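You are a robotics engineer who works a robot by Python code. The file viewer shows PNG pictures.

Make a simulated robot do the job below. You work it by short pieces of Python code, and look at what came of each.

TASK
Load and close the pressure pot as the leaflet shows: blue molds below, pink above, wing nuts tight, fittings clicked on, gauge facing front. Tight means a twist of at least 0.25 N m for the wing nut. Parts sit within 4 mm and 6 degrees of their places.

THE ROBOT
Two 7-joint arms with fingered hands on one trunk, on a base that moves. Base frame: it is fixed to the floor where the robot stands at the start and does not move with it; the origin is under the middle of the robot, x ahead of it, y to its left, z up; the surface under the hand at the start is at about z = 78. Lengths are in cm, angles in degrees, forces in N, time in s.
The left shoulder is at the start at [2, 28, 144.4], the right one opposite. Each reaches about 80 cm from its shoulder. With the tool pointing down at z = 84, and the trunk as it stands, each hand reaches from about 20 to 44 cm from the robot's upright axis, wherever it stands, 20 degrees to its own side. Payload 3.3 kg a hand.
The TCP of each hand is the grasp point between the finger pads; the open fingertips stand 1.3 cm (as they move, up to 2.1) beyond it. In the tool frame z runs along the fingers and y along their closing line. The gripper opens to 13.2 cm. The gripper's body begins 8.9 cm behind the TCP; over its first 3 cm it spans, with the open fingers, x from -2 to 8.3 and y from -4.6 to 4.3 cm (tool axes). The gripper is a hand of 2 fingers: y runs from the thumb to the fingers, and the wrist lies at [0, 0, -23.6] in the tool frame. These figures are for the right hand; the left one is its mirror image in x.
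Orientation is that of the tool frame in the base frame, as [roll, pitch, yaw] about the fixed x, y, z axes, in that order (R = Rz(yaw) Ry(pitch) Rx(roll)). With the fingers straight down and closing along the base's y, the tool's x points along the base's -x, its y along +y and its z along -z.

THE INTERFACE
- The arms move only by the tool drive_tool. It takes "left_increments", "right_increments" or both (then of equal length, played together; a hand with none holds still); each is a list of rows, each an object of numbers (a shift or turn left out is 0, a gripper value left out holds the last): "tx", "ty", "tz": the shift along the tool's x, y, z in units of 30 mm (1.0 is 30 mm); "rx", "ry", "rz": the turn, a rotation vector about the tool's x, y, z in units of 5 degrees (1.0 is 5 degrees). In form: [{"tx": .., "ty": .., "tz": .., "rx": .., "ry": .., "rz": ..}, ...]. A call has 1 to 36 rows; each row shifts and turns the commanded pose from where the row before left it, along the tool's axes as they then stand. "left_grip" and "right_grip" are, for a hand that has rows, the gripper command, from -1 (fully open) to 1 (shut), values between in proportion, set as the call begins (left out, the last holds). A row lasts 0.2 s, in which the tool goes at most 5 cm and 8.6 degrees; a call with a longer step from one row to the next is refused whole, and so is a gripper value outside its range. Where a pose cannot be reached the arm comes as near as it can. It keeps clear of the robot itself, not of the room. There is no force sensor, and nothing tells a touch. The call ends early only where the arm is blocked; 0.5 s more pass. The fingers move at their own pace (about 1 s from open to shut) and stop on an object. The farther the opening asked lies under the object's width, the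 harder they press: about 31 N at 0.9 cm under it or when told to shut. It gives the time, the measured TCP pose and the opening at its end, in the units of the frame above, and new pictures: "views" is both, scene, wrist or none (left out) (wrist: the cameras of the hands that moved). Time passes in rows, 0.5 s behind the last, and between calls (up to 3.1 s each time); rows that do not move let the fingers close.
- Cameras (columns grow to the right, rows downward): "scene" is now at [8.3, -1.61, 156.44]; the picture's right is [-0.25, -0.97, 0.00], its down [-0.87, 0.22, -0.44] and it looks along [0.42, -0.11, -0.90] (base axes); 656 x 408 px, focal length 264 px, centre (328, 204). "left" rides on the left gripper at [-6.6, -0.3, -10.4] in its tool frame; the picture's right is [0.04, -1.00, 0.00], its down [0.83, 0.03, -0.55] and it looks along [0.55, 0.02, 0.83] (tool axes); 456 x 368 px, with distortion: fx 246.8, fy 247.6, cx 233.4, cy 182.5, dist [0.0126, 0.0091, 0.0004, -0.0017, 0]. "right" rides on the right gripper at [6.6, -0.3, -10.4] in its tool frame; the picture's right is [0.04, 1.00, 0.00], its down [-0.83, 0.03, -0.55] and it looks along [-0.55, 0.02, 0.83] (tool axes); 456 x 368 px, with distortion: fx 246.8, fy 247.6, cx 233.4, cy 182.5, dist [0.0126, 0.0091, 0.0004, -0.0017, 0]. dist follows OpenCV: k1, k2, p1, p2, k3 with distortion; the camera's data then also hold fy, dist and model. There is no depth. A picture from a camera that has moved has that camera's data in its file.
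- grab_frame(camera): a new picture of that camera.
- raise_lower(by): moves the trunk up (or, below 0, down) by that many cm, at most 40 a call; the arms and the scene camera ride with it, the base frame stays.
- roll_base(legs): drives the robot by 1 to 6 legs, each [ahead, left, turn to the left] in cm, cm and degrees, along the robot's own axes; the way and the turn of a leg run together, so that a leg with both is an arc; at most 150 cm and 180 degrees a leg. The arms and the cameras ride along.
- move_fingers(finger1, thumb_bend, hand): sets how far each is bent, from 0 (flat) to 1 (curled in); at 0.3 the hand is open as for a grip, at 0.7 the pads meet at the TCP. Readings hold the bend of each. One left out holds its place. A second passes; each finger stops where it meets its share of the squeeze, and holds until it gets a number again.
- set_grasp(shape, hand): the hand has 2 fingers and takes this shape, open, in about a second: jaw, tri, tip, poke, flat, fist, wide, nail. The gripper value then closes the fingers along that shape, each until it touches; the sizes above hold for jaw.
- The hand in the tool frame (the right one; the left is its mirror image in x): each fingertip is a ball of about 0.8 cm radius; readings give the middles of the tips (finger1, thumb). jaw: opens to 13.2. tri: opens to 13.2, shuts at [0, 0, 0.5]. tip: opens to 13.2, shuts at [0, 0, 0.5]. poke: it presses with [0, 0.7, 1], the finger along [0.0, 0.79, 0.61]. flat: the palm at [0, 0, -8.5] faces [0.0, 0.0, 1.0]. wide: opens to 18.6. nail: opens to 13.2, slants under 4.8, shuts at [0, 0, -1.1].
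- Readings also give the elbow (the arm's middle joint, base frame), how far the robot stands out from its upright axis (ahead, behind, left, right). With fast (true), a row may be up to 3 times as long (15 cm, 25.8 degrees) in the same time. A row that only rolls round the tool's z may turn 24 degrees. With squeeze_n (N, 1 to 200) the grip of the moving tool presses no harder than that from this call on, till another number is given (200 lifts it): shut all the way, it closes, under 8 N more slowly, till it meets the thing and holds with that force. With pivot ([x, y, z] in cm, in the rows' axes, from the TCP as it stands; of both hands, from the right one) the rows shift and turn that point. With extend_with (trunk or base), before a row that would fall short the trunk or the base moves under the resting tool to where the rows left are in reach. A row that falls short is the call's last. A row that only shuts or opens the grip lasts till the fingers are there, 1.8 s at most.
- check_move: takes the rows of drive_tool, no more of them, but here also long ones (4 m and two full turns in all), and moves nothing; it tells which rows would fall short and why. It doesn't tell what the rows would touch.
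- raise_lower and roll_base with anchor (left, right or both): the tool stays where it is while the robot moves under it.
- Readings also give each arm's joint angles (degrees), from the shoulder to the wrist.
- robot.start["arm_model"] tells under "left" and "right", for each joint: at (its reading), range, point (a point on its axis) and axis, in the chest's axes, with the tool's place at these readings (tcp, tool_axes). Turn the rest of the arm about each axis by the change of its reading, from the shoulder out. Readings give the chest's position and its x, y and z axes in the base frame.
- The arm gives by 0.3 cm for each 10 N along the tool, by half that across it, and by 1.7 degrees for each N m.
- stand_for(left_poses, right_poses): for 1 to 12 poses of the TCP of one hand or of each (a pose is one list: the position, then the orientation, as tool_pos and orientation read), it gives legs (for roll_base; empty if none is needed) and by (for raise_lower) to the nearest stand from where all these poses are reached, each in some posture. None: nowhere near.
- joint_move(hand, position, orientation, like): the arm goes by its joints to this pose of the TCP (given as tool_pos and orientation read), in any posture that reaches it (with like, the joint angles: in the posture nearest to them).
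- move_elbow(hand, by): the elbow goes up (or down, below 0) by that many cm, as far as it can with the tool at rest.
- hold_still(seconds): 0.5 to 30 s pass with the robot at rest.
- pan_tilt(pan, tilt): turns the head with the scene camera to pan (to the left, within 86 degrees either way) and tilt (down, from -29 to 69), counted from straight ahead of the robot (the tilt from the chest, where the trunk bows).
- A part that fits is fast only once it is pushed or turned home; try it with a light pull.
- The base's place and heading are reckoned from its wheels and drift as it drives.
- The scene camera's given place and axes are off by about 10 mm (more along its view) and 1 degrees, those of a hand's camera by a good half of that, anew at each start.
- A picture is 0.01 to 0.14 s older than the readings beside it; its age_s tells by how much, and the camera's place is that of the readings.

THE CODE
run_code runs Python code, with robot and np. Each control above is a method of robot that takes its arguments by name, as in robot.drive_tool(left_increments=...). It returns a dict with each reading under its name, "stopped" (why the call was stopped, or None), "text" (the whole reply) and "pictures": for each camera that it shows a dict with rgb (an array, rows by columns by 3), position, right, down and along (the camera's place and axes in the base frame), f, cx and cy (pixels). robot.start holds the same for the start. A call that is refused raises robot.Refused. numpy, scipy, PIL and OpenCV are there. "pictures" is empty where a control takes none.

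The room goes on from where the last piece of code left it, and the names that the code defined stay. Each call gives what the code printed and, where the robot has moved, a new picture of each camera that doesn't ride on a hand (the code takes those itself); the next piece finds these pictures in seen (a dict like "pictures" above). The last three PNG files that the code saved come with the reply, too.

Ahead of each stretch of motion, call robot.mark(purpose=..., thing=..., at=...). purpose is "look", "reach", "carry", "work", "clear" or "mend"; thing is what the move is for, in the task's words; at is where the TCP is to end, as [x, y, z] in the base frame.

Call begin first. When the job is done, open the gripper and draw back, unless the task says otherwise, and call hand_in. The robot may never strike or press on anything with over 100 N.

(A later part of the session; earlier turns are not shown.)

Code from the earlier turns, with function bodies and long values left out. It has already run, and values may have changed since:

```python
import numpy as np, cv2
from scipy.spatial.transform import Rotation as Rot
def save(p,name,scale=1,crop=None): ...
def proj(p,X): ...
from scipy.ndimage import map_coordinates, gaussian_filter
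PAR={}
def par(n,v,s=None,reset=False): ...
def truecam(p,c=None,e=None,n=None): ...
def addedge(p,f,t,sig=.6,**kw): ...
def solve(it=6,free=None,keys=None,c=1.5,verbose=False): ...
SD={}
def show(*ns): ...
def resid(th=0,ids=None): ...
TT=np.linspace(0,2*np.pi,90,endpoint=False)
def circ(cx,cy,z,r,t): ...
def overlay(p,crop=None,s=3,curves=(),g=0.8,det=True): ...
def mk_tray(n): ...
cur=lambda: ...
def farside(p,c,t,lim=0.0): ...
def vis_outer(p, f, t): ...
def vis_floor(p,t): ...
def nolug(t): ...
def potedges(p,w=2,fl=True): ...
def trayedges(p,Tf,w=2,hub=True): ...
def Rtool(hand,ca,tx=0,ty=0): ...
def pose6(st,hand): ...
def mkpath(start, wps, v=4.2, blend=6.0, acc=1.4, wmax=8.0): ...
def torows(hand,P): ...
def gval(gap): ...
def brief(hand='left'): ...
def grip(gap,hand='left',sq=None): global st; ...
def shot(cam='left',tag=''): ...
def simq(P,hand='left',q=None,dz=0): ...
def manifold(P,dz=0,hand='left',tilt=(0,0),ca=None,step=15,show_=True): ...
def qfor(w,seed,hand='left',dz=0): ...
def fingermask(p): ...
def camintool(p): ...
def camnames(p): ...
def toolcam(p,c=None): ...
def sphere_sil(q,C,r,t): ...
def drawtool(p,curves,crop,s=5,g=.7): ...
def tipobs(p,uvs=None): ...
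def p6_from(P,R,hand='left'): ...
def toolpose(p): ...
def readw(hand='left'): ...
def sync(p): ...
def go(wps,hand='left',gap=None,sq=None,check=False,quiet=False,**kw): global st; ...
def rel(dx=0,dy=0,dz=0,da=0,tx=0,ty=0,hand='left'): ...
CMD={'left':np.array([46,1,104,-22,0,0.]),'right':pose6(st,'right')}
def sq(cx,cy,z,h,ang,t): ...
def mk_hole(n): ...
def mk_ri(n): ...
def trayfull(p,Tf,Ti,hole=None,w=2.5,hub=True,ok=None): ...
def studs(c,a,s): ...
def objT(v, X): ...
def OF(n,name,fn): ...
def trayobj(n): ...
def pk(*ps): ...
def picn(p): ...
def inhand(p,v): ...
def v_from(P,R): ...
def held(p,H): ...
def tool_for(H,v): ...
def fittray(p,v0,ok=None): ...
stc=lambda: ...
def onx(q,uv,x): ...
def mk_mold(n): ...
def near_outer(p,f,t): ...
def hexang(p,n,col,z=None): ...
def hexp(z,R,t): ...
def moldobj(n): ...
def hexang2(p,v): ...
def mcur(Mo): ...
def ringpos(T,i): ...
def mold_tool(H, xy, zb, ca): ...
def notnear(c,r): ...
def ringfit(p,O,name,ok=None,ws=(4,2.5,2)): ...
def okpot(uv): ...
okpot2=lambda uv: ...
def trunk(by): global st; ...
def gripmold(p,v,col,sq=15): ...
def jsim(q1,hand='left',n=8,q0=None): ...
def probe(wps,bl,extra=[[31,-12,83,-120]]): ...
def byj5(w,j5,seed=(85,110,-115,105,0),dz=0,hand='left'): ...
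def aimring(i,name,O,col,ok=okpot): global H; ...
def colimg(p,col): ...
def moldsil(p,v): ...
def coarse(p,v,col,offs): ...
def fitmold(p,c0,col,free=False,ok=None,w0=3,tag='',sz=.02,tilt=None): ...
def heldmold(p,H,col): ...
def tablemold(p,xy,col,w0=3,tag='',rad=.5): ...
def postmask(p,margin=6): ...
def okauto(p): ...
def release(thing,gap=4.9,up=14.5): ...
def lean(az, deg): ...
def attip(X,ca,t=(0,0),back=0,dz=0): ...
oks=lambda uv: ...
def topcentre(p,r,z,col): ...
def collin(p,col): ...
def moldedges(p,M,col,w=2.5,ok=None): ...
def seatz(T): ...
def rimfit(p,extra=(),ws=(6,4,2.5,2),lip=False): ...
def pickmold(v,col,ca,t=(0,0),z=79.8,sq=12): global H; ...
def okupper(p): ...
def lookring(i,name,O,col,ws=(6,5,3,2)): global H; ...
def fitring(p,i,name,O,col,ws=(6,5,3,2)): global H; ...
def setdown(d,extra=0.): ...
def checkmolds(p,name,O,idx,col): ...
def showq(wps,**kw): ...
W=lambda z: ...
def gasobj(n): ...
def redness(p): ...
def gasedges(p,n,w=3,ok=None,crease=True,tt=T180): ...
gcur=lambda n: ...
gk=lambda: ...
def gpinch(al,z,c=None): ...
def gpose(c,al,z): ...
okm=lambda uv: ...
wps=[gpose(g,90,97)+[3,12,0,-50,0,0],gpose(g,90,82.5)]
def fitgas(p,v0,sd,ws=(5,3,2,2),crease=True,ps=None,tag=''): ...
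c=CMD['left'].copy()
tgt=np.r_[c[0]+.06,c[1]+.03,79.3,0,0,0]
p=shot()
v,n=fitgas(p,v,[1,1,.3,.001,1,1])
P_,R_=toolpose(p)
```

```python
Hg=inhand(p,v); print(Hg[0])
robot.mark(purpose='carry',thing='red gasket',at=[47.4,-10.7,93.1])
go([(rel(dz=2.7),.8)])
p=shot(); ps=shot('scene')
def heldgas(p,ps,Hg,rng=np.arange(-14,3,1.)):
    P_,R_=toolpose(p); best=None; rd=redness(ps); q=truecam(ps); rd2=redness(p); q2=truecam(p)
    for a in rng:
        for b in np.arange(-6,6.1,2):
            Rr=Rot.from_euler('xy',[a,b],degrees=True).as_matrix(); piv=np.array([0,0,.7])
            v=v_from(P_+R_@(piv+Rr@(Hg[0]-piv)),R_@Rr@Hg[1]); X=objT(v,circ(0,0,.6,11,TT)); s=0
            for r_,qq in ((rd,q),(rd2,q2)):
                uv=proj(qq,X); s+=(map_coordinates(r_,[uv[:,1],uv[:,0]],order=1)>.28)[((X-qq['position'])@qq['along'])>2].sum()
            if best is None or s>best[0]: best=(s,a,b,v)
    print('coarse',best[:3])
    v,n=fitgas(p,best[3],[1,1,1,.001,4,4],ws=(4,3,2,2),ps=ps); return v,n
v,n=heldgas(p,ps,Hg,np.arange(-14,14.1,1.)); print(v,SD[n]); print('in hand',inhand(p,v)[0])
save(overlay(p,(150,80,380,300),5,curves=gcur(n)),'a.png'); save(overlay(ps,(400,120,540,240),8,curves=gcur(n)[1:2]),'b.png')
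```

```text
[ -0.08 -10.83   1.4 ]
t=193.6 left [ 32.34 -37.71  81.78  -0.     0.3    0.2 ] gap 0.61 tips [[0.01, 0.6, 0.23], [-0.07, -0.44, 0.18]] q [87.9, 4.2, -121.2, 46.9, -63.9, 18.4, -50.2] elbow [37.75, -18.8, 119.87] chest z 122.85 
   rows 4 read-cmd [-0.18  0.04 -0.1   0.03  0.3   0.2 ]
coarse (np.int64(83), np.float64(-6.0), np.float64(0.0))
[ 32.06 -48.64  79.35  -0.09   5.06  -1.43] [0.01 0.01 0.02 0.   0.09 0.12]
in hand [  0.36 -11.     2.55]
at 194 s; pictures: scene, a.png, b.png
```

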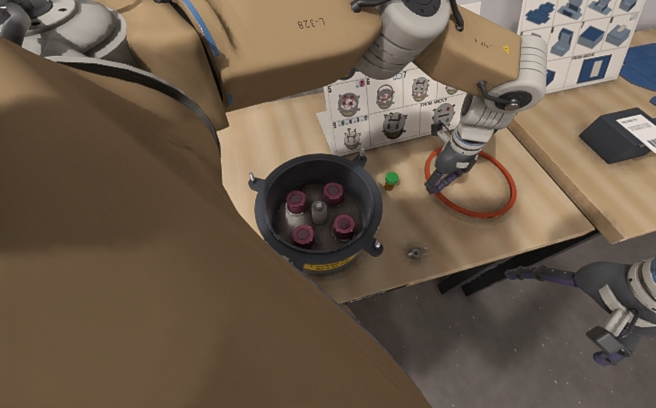

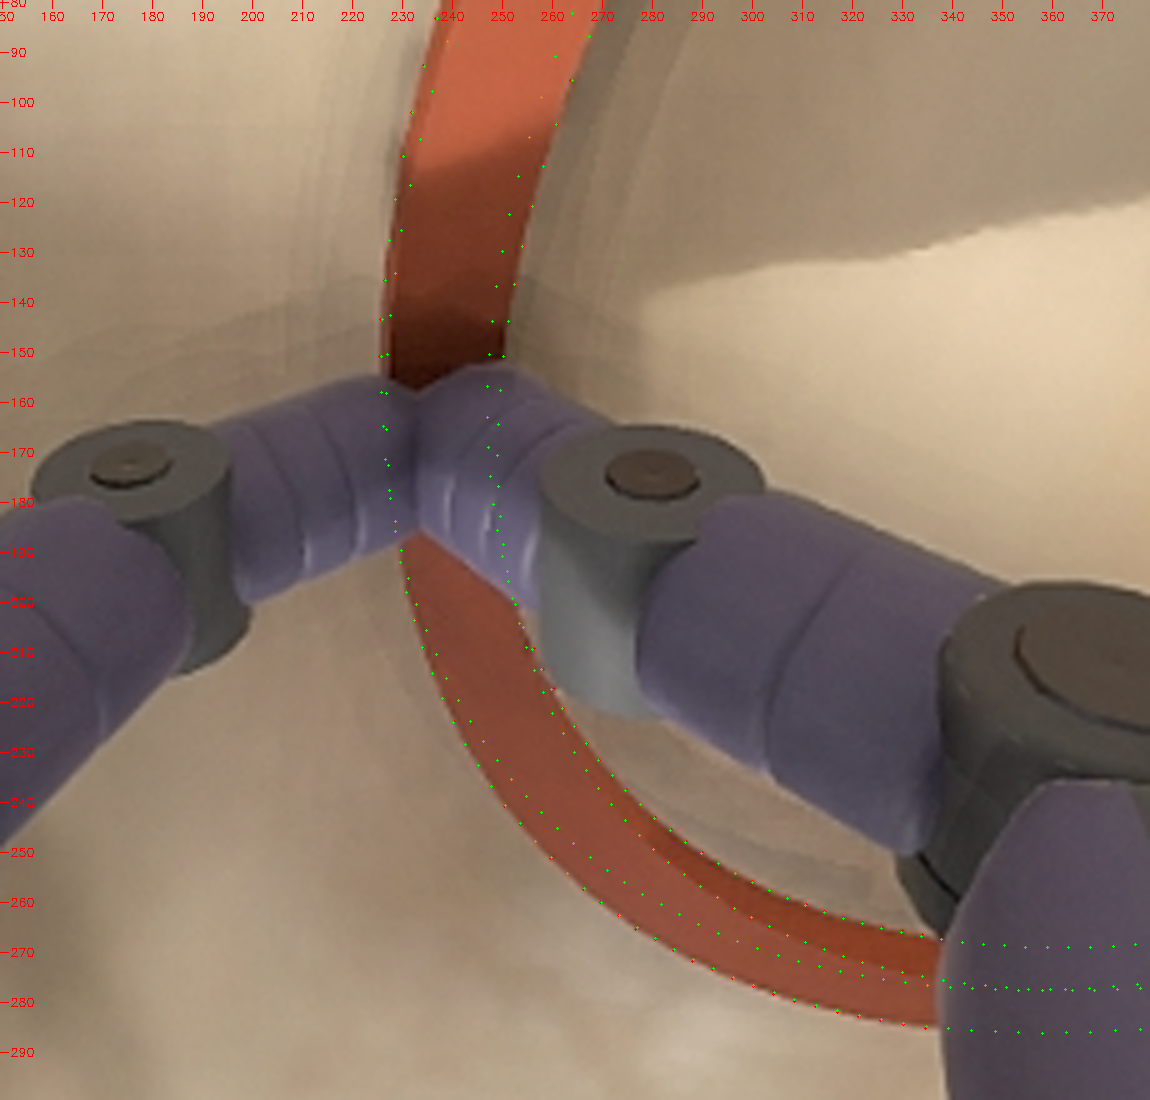

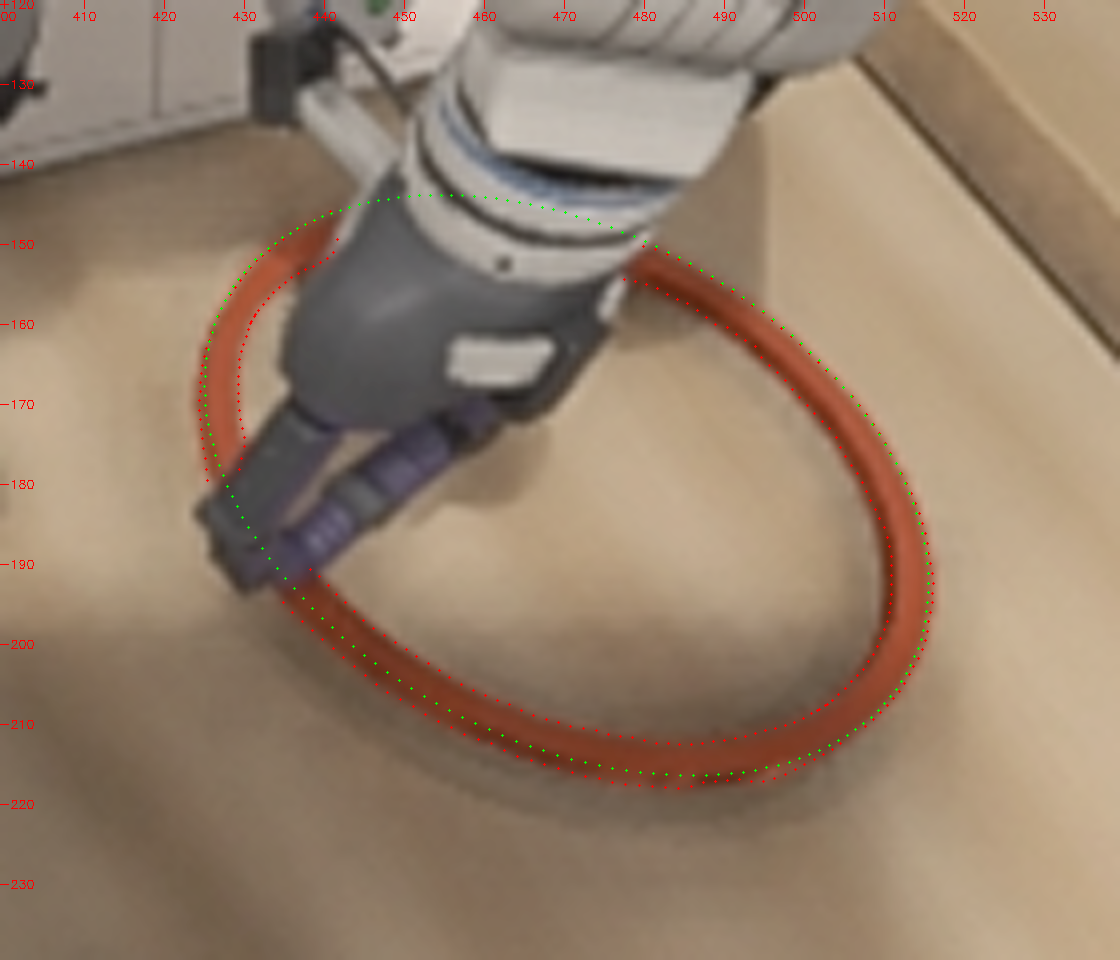

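```python
Hg1=inhand(p,v)
go([(rel(dz=3),.9)])
p=shot(); ps=shot('scene')
v,n=heldgas(p,ps,Hg,np.arange(-24,4.1,1.)); print(v,SD[n]); print('in hand',inhand(p,v)[0])
save(overlay(p,(150,80,380,300),5,curves=gcur(n)),'a.png'); save(overlay(ps,(400,120,540,240),8,curves=gcur(n)[1:2]),'b.png')
```

```text
t=194.9 left [ 32.41 -37.48  84.86  -0.     0.3    0.2 ] gap 0.54 tips [[0.0, 0.5, 0.22], [0.02, -0.59, 0.16]] q [91.8, 6.3, -118.9, 52.0, -67.1, 18.0, -49.0] elbow [38.8, -18.37, 121.91] chest z 122.95 
   rows 4 read-cmd [-0.11  0.27 -0.02  0.03  0.3   0.2 ]
coarse (np.int64(72), np.float64(-14.0), np.float64(0.0))
[ 31.98 -48.45  80.71  -0.19  12.8   -2.42] [0.01 0.01 0.02 0.   0.08 0.12]
in hand [  0.46 -10.77   4.  ]
at 195 s; pictures: scene, a.png, b.png
```

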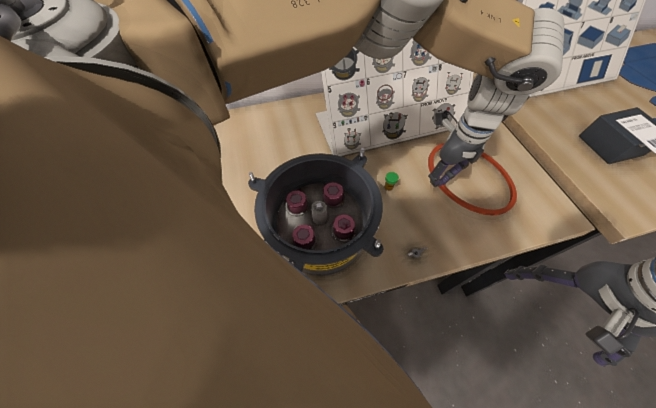

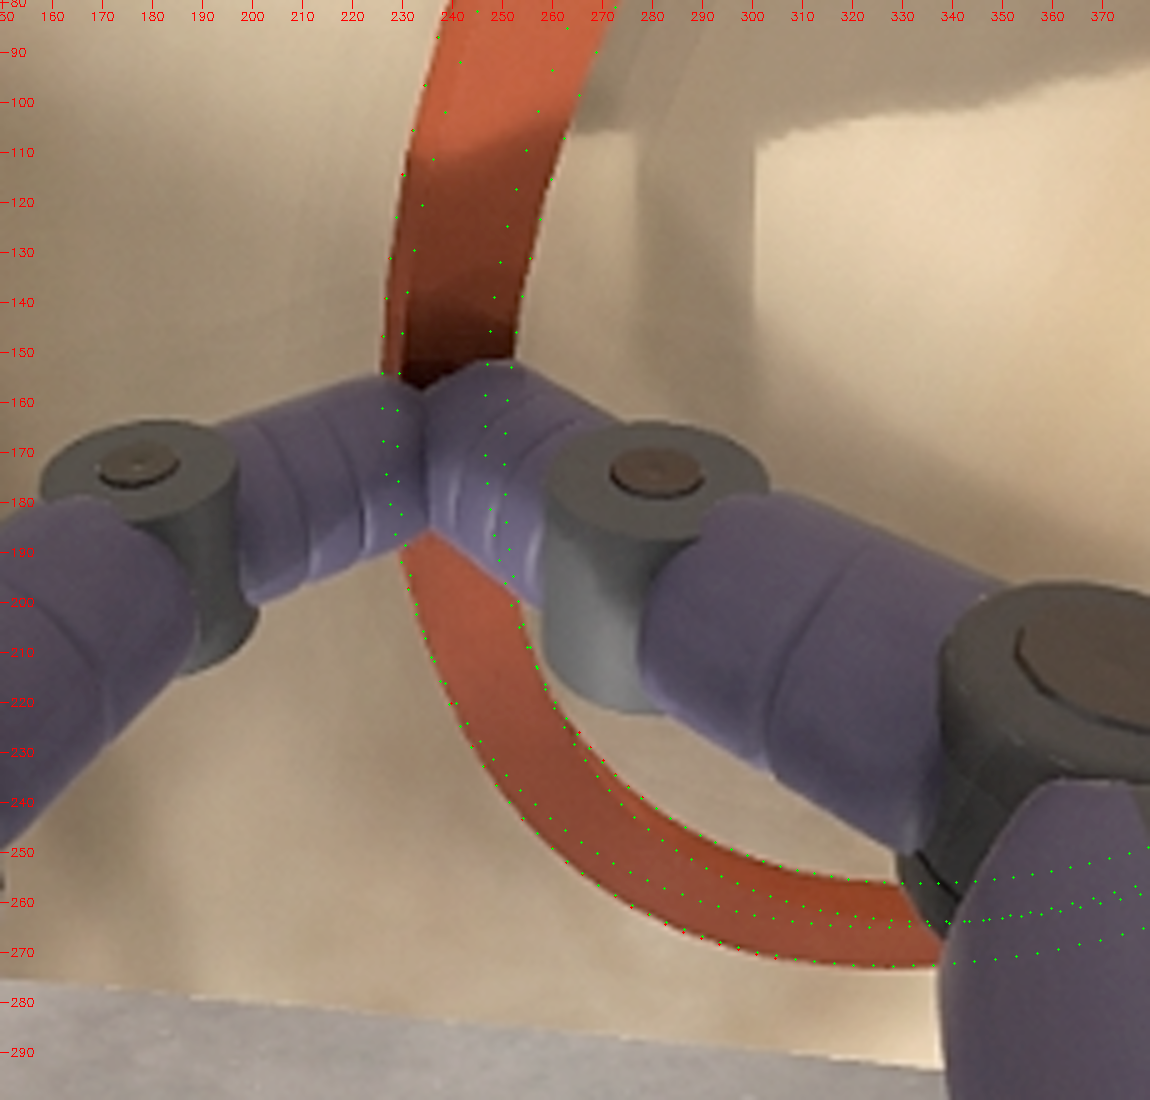

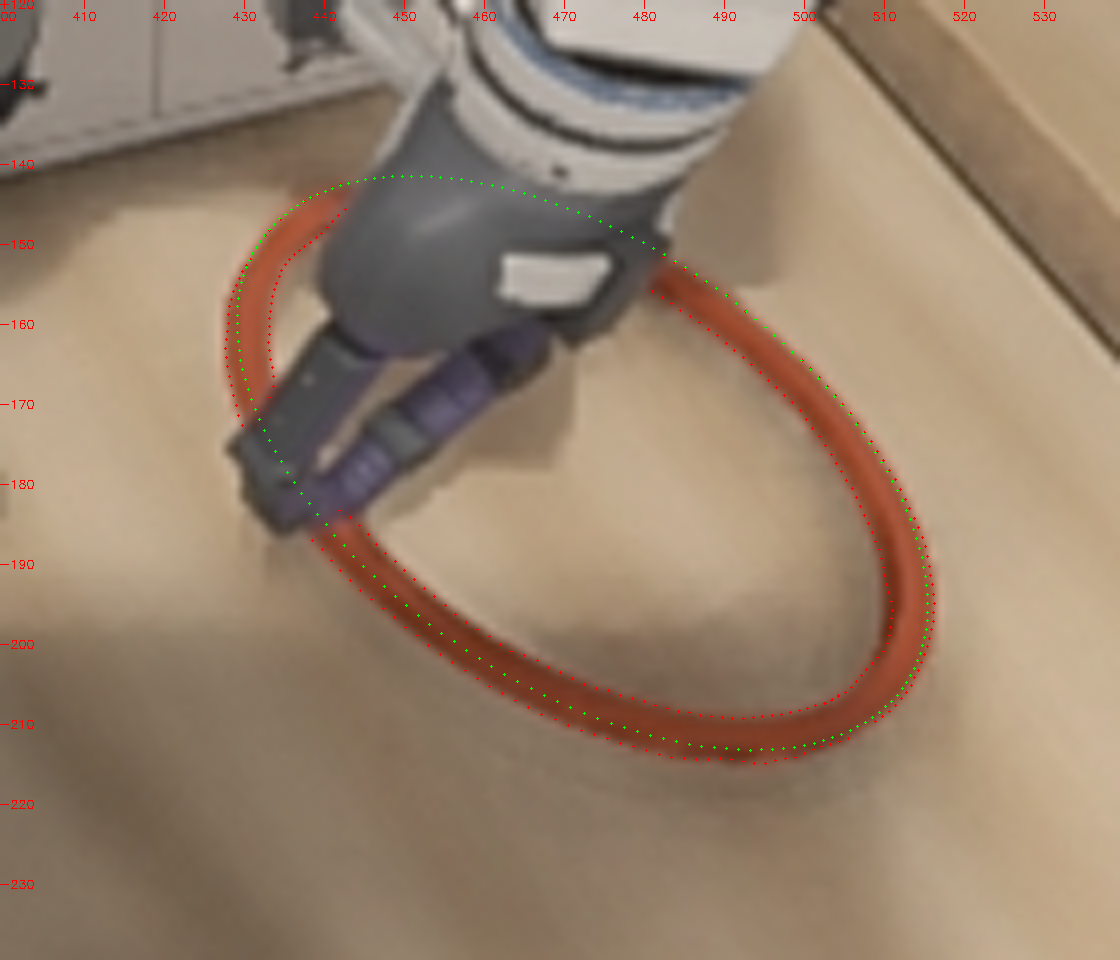

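```python
robot.mark(purpose='mend',thing='red gasket',at=[32.4,-37.8,79.6])
print(CMD['left'],readw())
go([(rel(dz=-4.4),1.6),(rel(dz=-5.2),.5)],blend=.05)
grip(2.4)
go([(rel(dz=1.6),1)],quiet=True)
st=robot.set_grasp(shape='nail',hand='left'); print(st['text'][:420])
grip(2.2)
p=shot(); v,n=fitgas(p,PAR['gas'],[1,1,.3,.001,.01,.01],ws=(8,5,3,2,2)); print(v,SD[n])
P_,R_=toolpose(p); print('tool',P_,'radial',np.linalg.norm(P_[:2]-v[:2]),'height',P_[2]-v[2])
save(overlay(p,(120,80,380,300),5,curves=gcur(n)),'a.png')
```

```text
[ 32.5  -37.83  84.88   0.     0.     0.  ] [ 32.4  -37.56  84.86   0.03   0.3    0.2 ]
t=196.2 left [ 32.31 -37.61  80.08   0.1    0.2    0.2 ] gap 0.01 tips [[-0.03, 0.55, 0.36], [0.0, -0.45, 0.28]] q [85.0, 2.2, -123.0, 42.1, -62.0, 19.6, -51.6] elbow [36.71, -18.81, 118.29] chest z 122.92 
   rows 5 read-cmd [-0.21  0.14  0.4   0.13  0.2   0.2 ]
t=197.5 left [ 32.47 -37.92  80.09   0.2   -0.1   -0.  ] gap 2.43 tips [[-0.02, 1.51, 0.34], [0.02, -2.11, 0.47]] q [85.0, 2.1, -123.0, 41.9, -61.8, 19.5, -51.6] elbow [36.71, -18.81, 118.29] chest z 122.79 
   rows 2 read-cmd [-0.11  0.19  0.01  0.03  0.2   0.1 ]
time_s: 199.2
left_tool_pos: [32.42, -37.54, 81.26]
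left_orientation: [179.7, -0.1, -180.0]
left_finger_gap: 12.68
left_shape: nail
left_bend: [0.3, 0.32]
left_fingertips: [[0.01, 7.29, 0.63], [-0.03, -7.37, 0.49]]
left_joint angles: [87.1, 4.2, -121.0, 46.6, -63.6, 17.9, -50.5]
left_elbow: [37.69, -18.69, 119.32]
right_tool_pos: [2.25, -32.28, 90.75]
right_orientation: [-179.9, -0.2, 98.2]
right_finger_gap: 13.21
ri
t=201.9 left [ 32.42 -37.54  81.26  -0.     0.3    0.1 ] gap 2.0 tips [[0.08, 1.49, -1.26], [-0.01, -1.88, -1.22]] q [87.1, 4.3, -121.0, 46.6, -63.5, 17.9, -50.5] elbow [37.69, -18.69, 119.32] chest z 122.78 
[ 32.08 -47.97  78.04   0.    -0.    -0.  ] [0.02 0.01 0.02 0.   0.01 0.01]
tool [ 32.6  -37.62  81.36] radial 10.361829410085345 height 3.3274311561520165
at 202 s; pictures: scene, a.png
```

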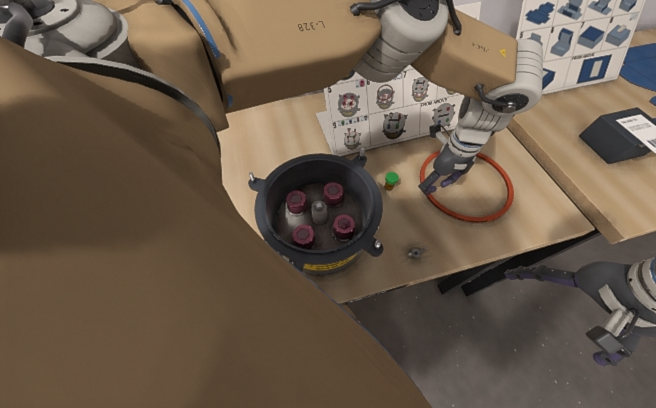

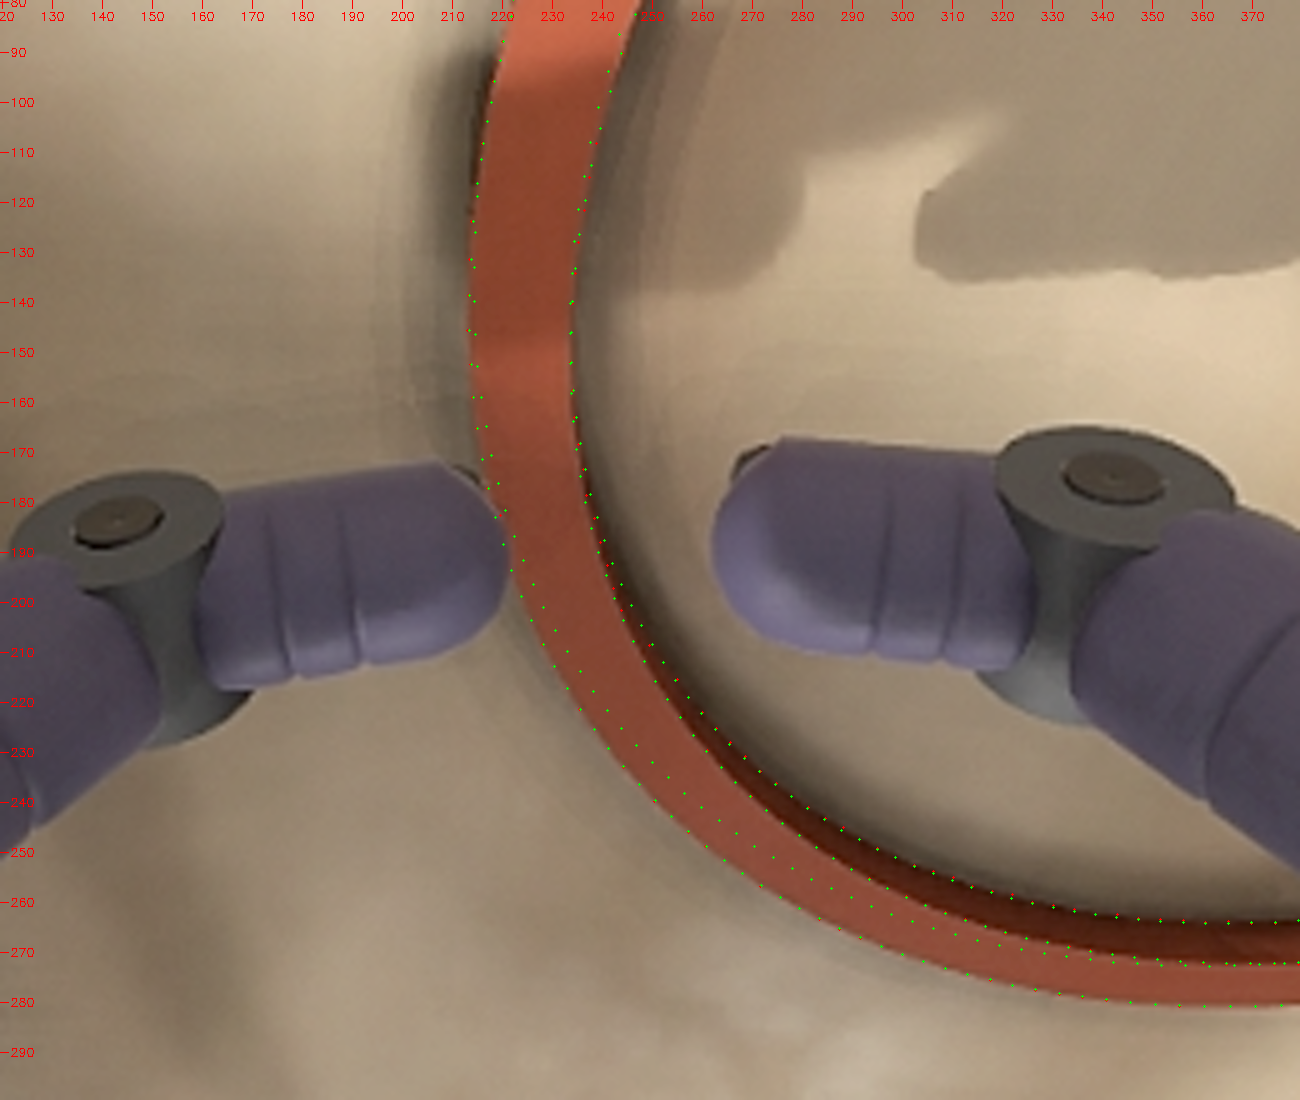

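```python
CMD['left']=(p6_from(P_,R_)+readw())/2; c=CMD['left'].copy(); print(c)
d=np.r_[v[0]-P_[0],v[1]+11.15-P_[1]]; print(d)
go([(np.r_[c[:2]+d,c[2]-2.3,0,0,0],1.)])
p=shot(); v,n=fitgas(p,v,[1,1,.3,.001,.01,.01],ws=(5,3,2,2)); print(v,SD[n])
P_,R_=toolpose(p); print('tool',P_,'radial',np.linalg.norm(P_[:2]-v[:2]),'height',P_[2]-v[2])
save(overlay(p,(120,80,380,300),5,curves=gcur(n)),'a.png')
```

```text
[ 32.51 -37.62  81.31  -0.04   0.24   0.06]
[-0.53  0.8 ]
t=203.0 left [ 31.77 -36.8   78.97  -0.     0.3    0.1 ] gap 2.2 tips [[-0.03, 1.92, -1.1], [-0.01, -1.88, -1.22]] q [84.1, 3.7, -121.2, 46.2, -61.5, 15.9, -49.7] elbow [37.44, -18.58, 117.79] chest z 122.78 
   rows 3 read-cmd [-0.22 -0.06 -0.04  0.03  0.3   0.1 ]
[ 31.92 -48.05  78.09   0.    -0.    -0.  ] [0.02 0.01 0.02 0.   0.01 0.01]
tool [ 31.9  -36.94  79.06] radial 11.108277839348263 height 0.9692045982436639
at 203 s; pictures: scene, a.png
```

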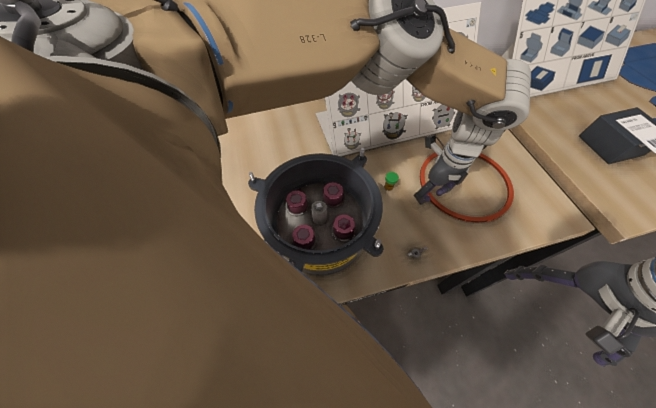

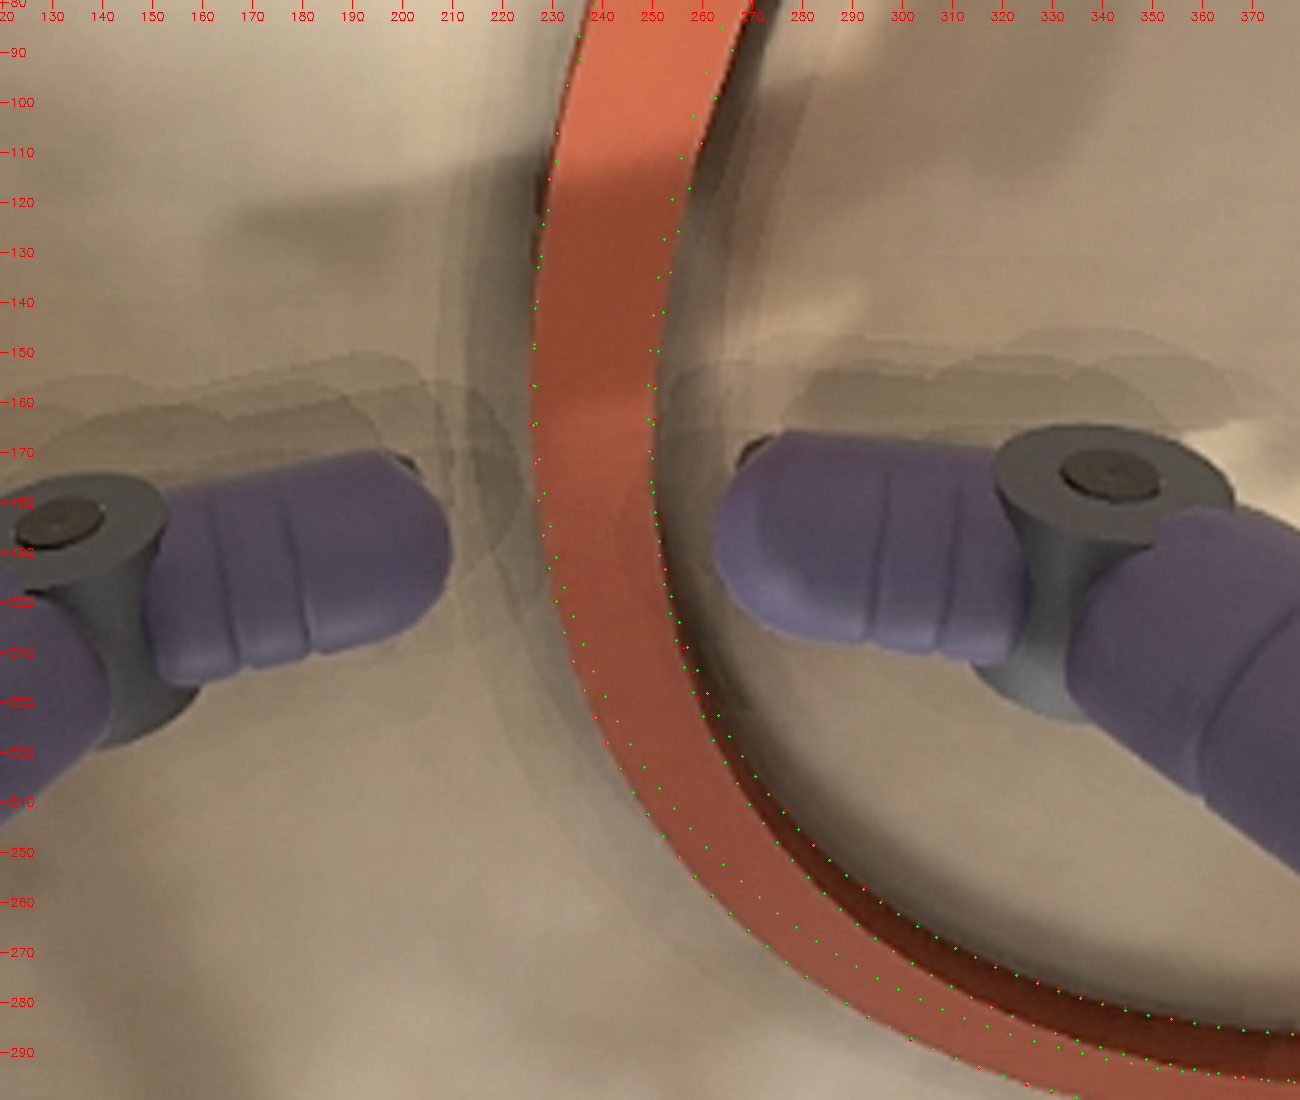

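```python
go([(rel(0.03,-.08,-1.38),.5)])
grip(0,sq=18)
p=shot(); v,n=fitgas(p,v,[1,1,.3,.001,1,1]); print(v,SD[n])
P_,R_=toolpose(p); print('tool',P_,'radial',np.linalg.norm(P_[:2]-v[:2]),'height',P_[2]-v[2])
save(overlay(p,(120,80,380,300),5,curves=gcur(n)),'a.png')
```

```text
t=203.9 left [ 31.92 -36.9   77.68  -0.1   -0.4   -0.1 ] gap 2.21 tips [[-0.03, 1.92, -1.1], [-0.01, -1.88, -1.22]] q [82.3, 3.0, -122.0, 44.2, -59.8, 15.6, -50.2] elbow [37.15, -18.66, 117.07] chest z 122.79 
   rows 3 read-cmd [-0.1  -0.08  0.05 -0.07 -0.4  -0.1 ]
t=204.6 left [ 31.82 -36.88  77.61   0.    -0.4   -0.  ] gap 1.24 tips [[0.07, 1.28, -1.09], [-0.03, -1.24, -1.27]] q [82.3, 3.0, -122.0, 44.1, -59.8, 15.5, -50.2] elbow [37.15, -18.66, 117.07] chest z 122.79 
[ 32.1  -47.99  78.01   0.    -0.03  -0.23] [0.03 0.01 0.07 0.   0.31 0.26]
tool [ 32.04 -37.01  77.65] radial 10.988125933569634 height -0.354572457241062
at 205 s; pictures: scene, a.png
```

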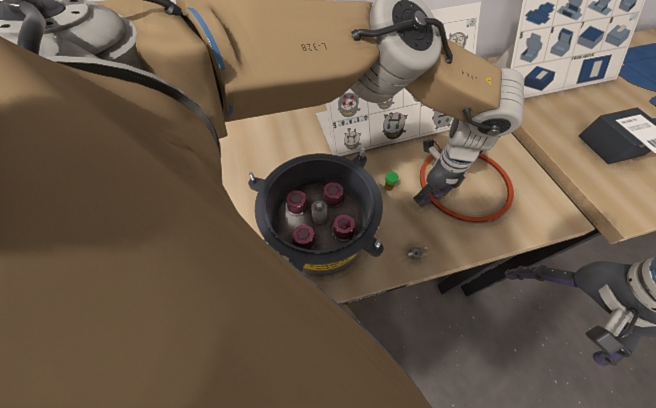

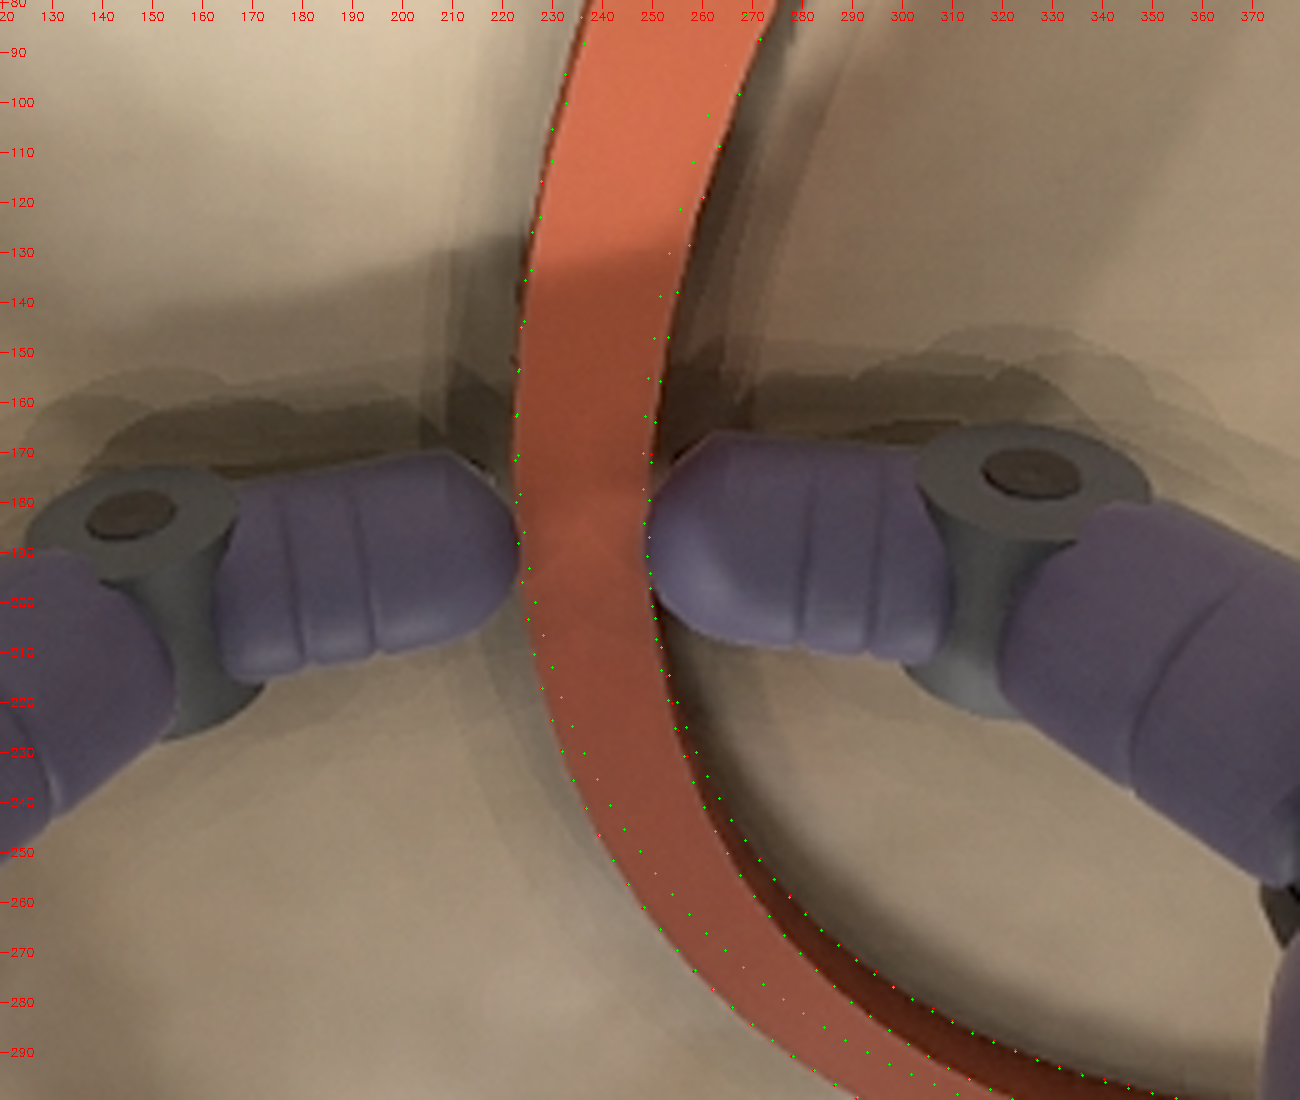

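```python
r_=robot.grab_frame(camera='left'); print(r_['text'][:400])
p=shot(); v,n=fitgas(p,v,[1,1,.3,.001,1,1]); print(v,SD[n])
P_,R_=toolpose(p); print('tool',P_,'radial',np.linalg.norm(P_[:2]-v[:2]),'height',P_[2]-v[2])
save(overlay(p,(170,130,310,240),9,curves=gcur(n),g=.6),'a.png')
```

```text
taken
[ 32.06 -47.99  77.97   0.    -0.1   -0.13] [0.04 0.01 0.08 0.   0.31 0.27]
tool [ 32.04 -37.01  77.65] radial 10.986038795140699 height -0.3165037580584027
at 205 s; pictures: a.png
```

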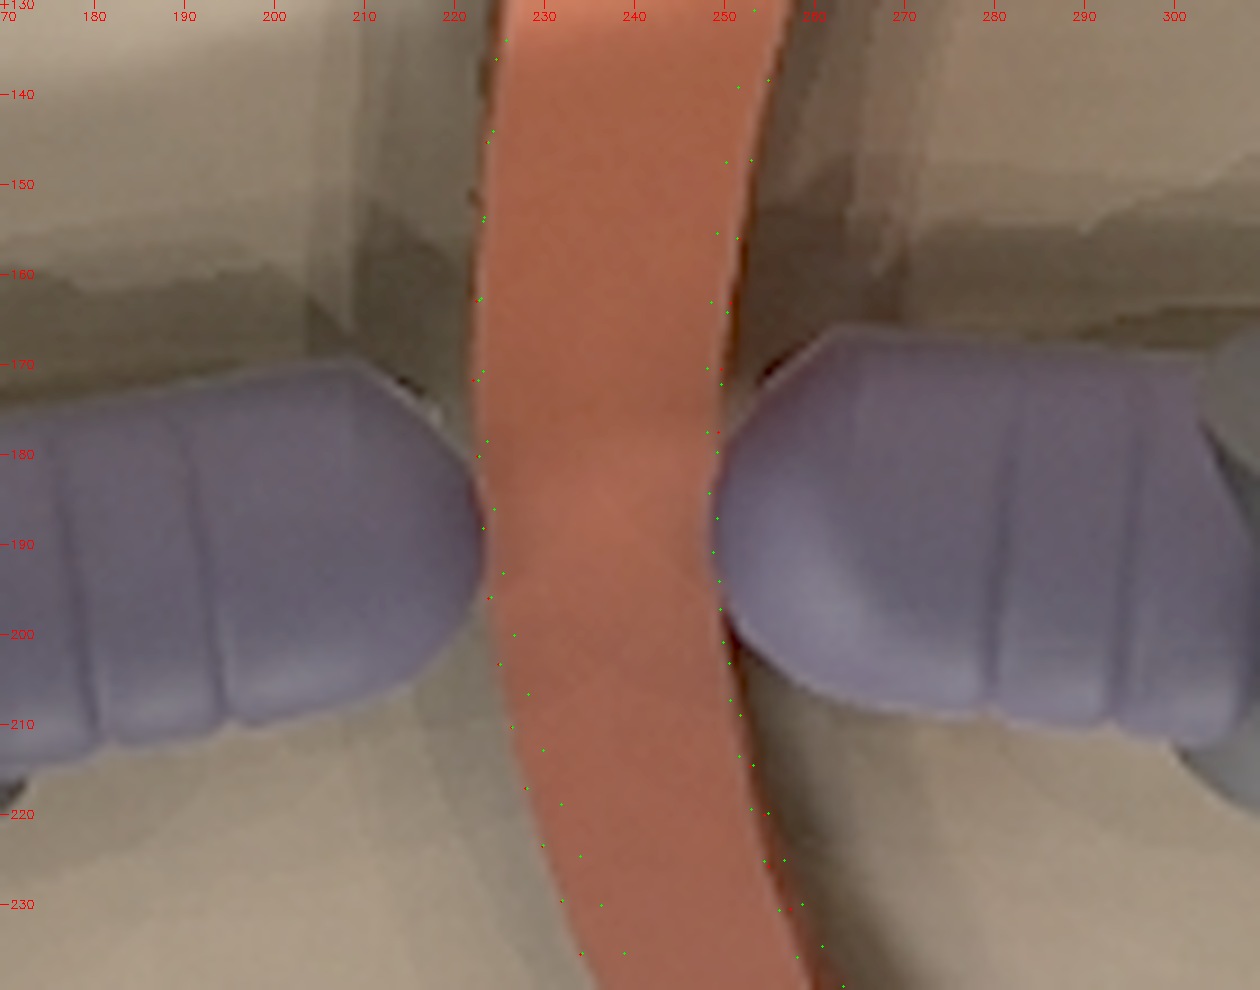

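```python
Hg=inhand(p,v); print(Hg[0])
robot.mark(purpose='carry',thing='red gasket',at=[47.4,-10.7,91.5])
go([(rel(dz=2.5),.8)])
p=shot(); ps=shot('scene')
v,n=heldgas(p,ps,Hg,np.arange(-14,4.1,1.)); print(v,SD[n]); print('in hand',inhand(p,v)[0])
save(overlay(p,(150,80,380,330),4,curves=gcur(n)),'a.png'); save(overlay(ps,(400,120,540,240),8,curves=gcur(n)[1:2]),'b.png')
```

```text
[ -0.04 -10.99  -0.24]
t=206.0 left [ 31.95 -36.8   80.05  -0.1   -0.3   -0.2 ] gap 0.61 tips [[-0.03, 0.95, -1.21], [0.04, -1.2, -1.21]] q [85.7, 5.3, -119.8, 49.6, -62.5, 14.3, -48.8] elbow [38.28, -18.53, 118.78] chest z 122.78 
   rows 4 read-cmd [-0.07  0.02 -0.08 -0.07 -0.3  -0.2 ]
coarse (np.int64(97), np.float64(-6.0), np.float64(2.0))
[ 31.85 -47.88  79.74  -0.17   3.32  -0.2 ] [0.01 0.01 0.02 0.   0.09 0.11]
in hand [  0.22 -11.02   0.41]
at 206 s; pictures: scene, a.png, b.png
```

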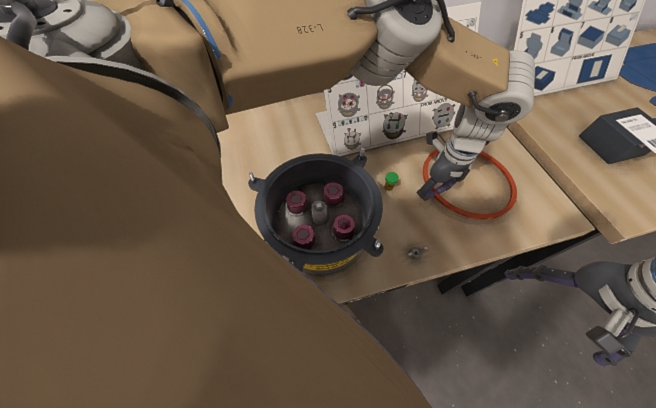

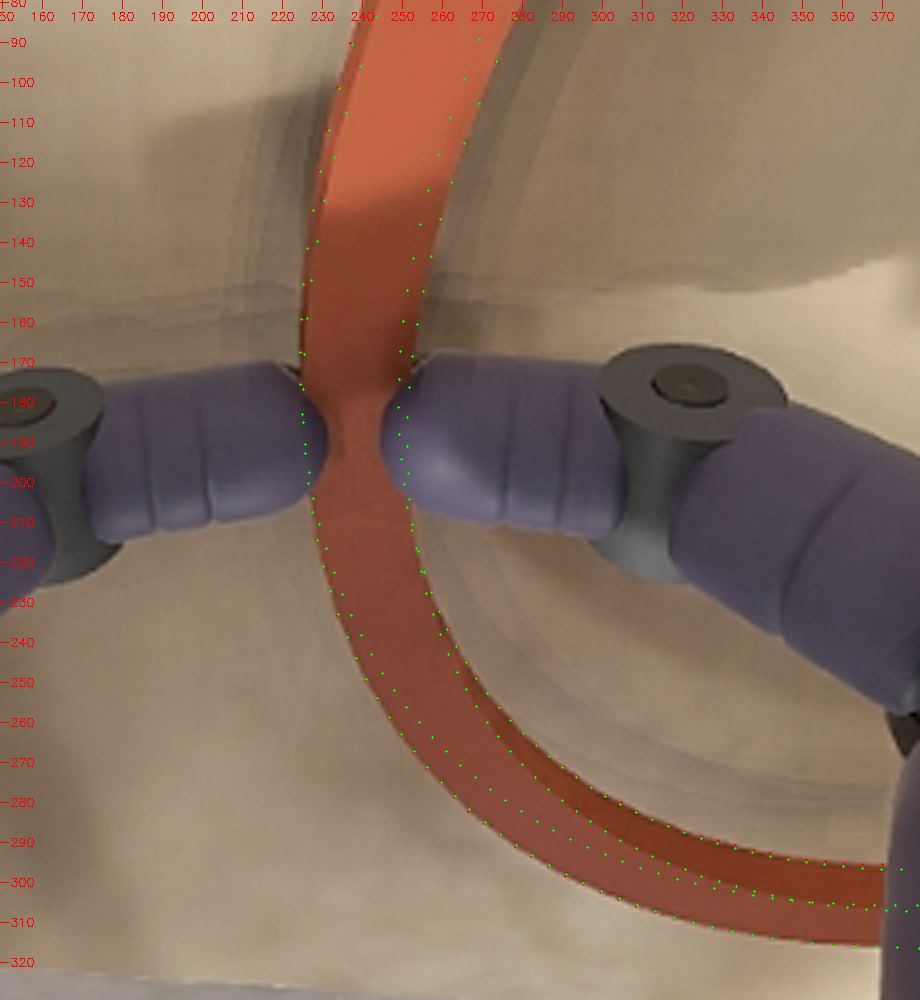

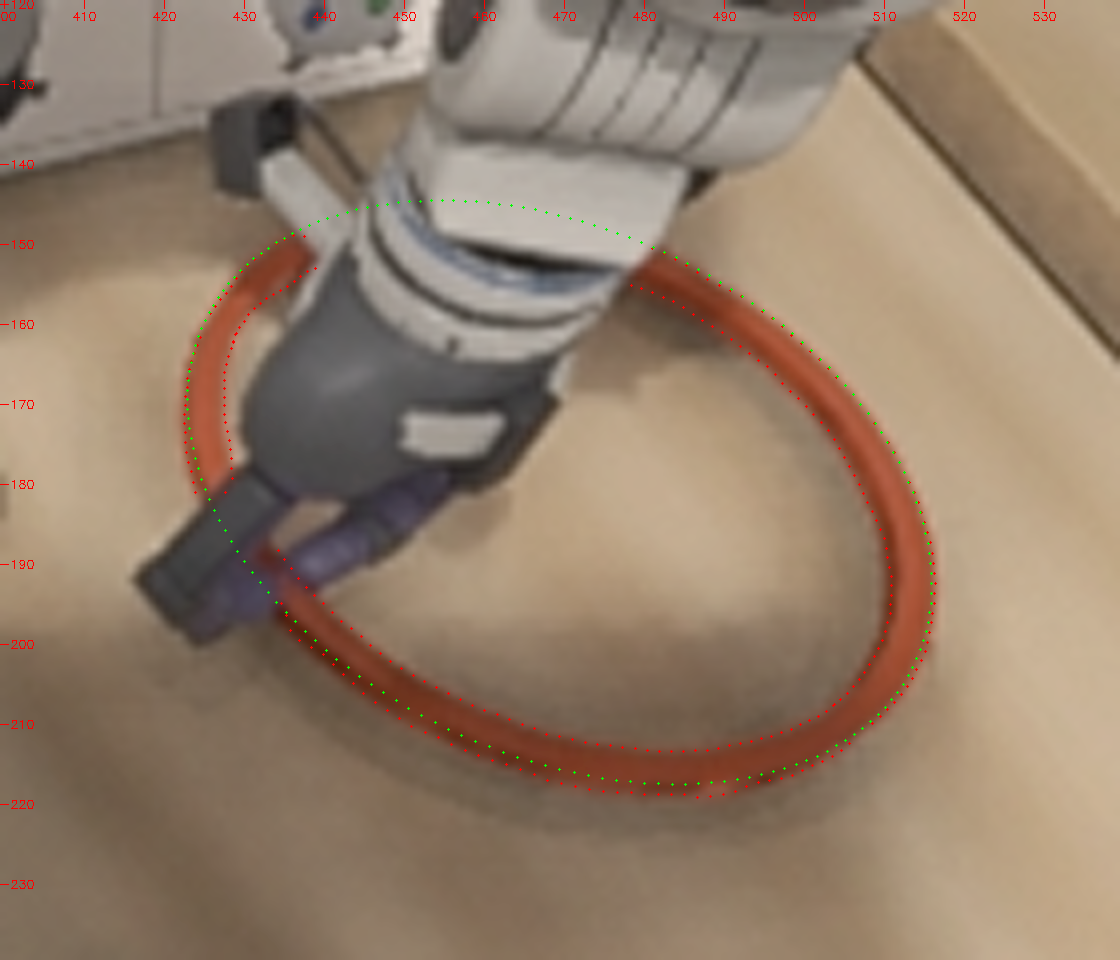

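```python
Hg=inhand(p,v)
st=robot.hold_still(seconds=2); brief()
p=shot(); ps=shot('scene')
v,n=heldgas(p,ps,Hg,np.arange(-6,2.1,1.)); print(v,SD[n]); print('in hand',inhand(p,v)[0])
save(overlay(p,(150,80,380,330),4,curves=gcur(n)),'a.png')
```

```text
t=208.0 left [ 31.93 -36.8   80.03  -0.1   -0.3   -0.2 ] gap 0.61 tips [[-0.03, 0.95, -1.21], [0.04, -1.2, -1.21]] q [85.7, 5.2, -119.8, 49.6, -62.5, 14.4, -48.8] elbow [38.17, -18.57, 119.08] chest z 122.78 
coarse (np.int64(98), np.float64(-2.0), np.float64(-2.0))
[ 31.83 -47.88  79.72  -0.08   3.38  -0.17] [0.01 0.01 0.02 0.   0.09 0.11]
in hand [  0.22 -11.02   0.42]
at 208 s; pictures: scene, a.png
```

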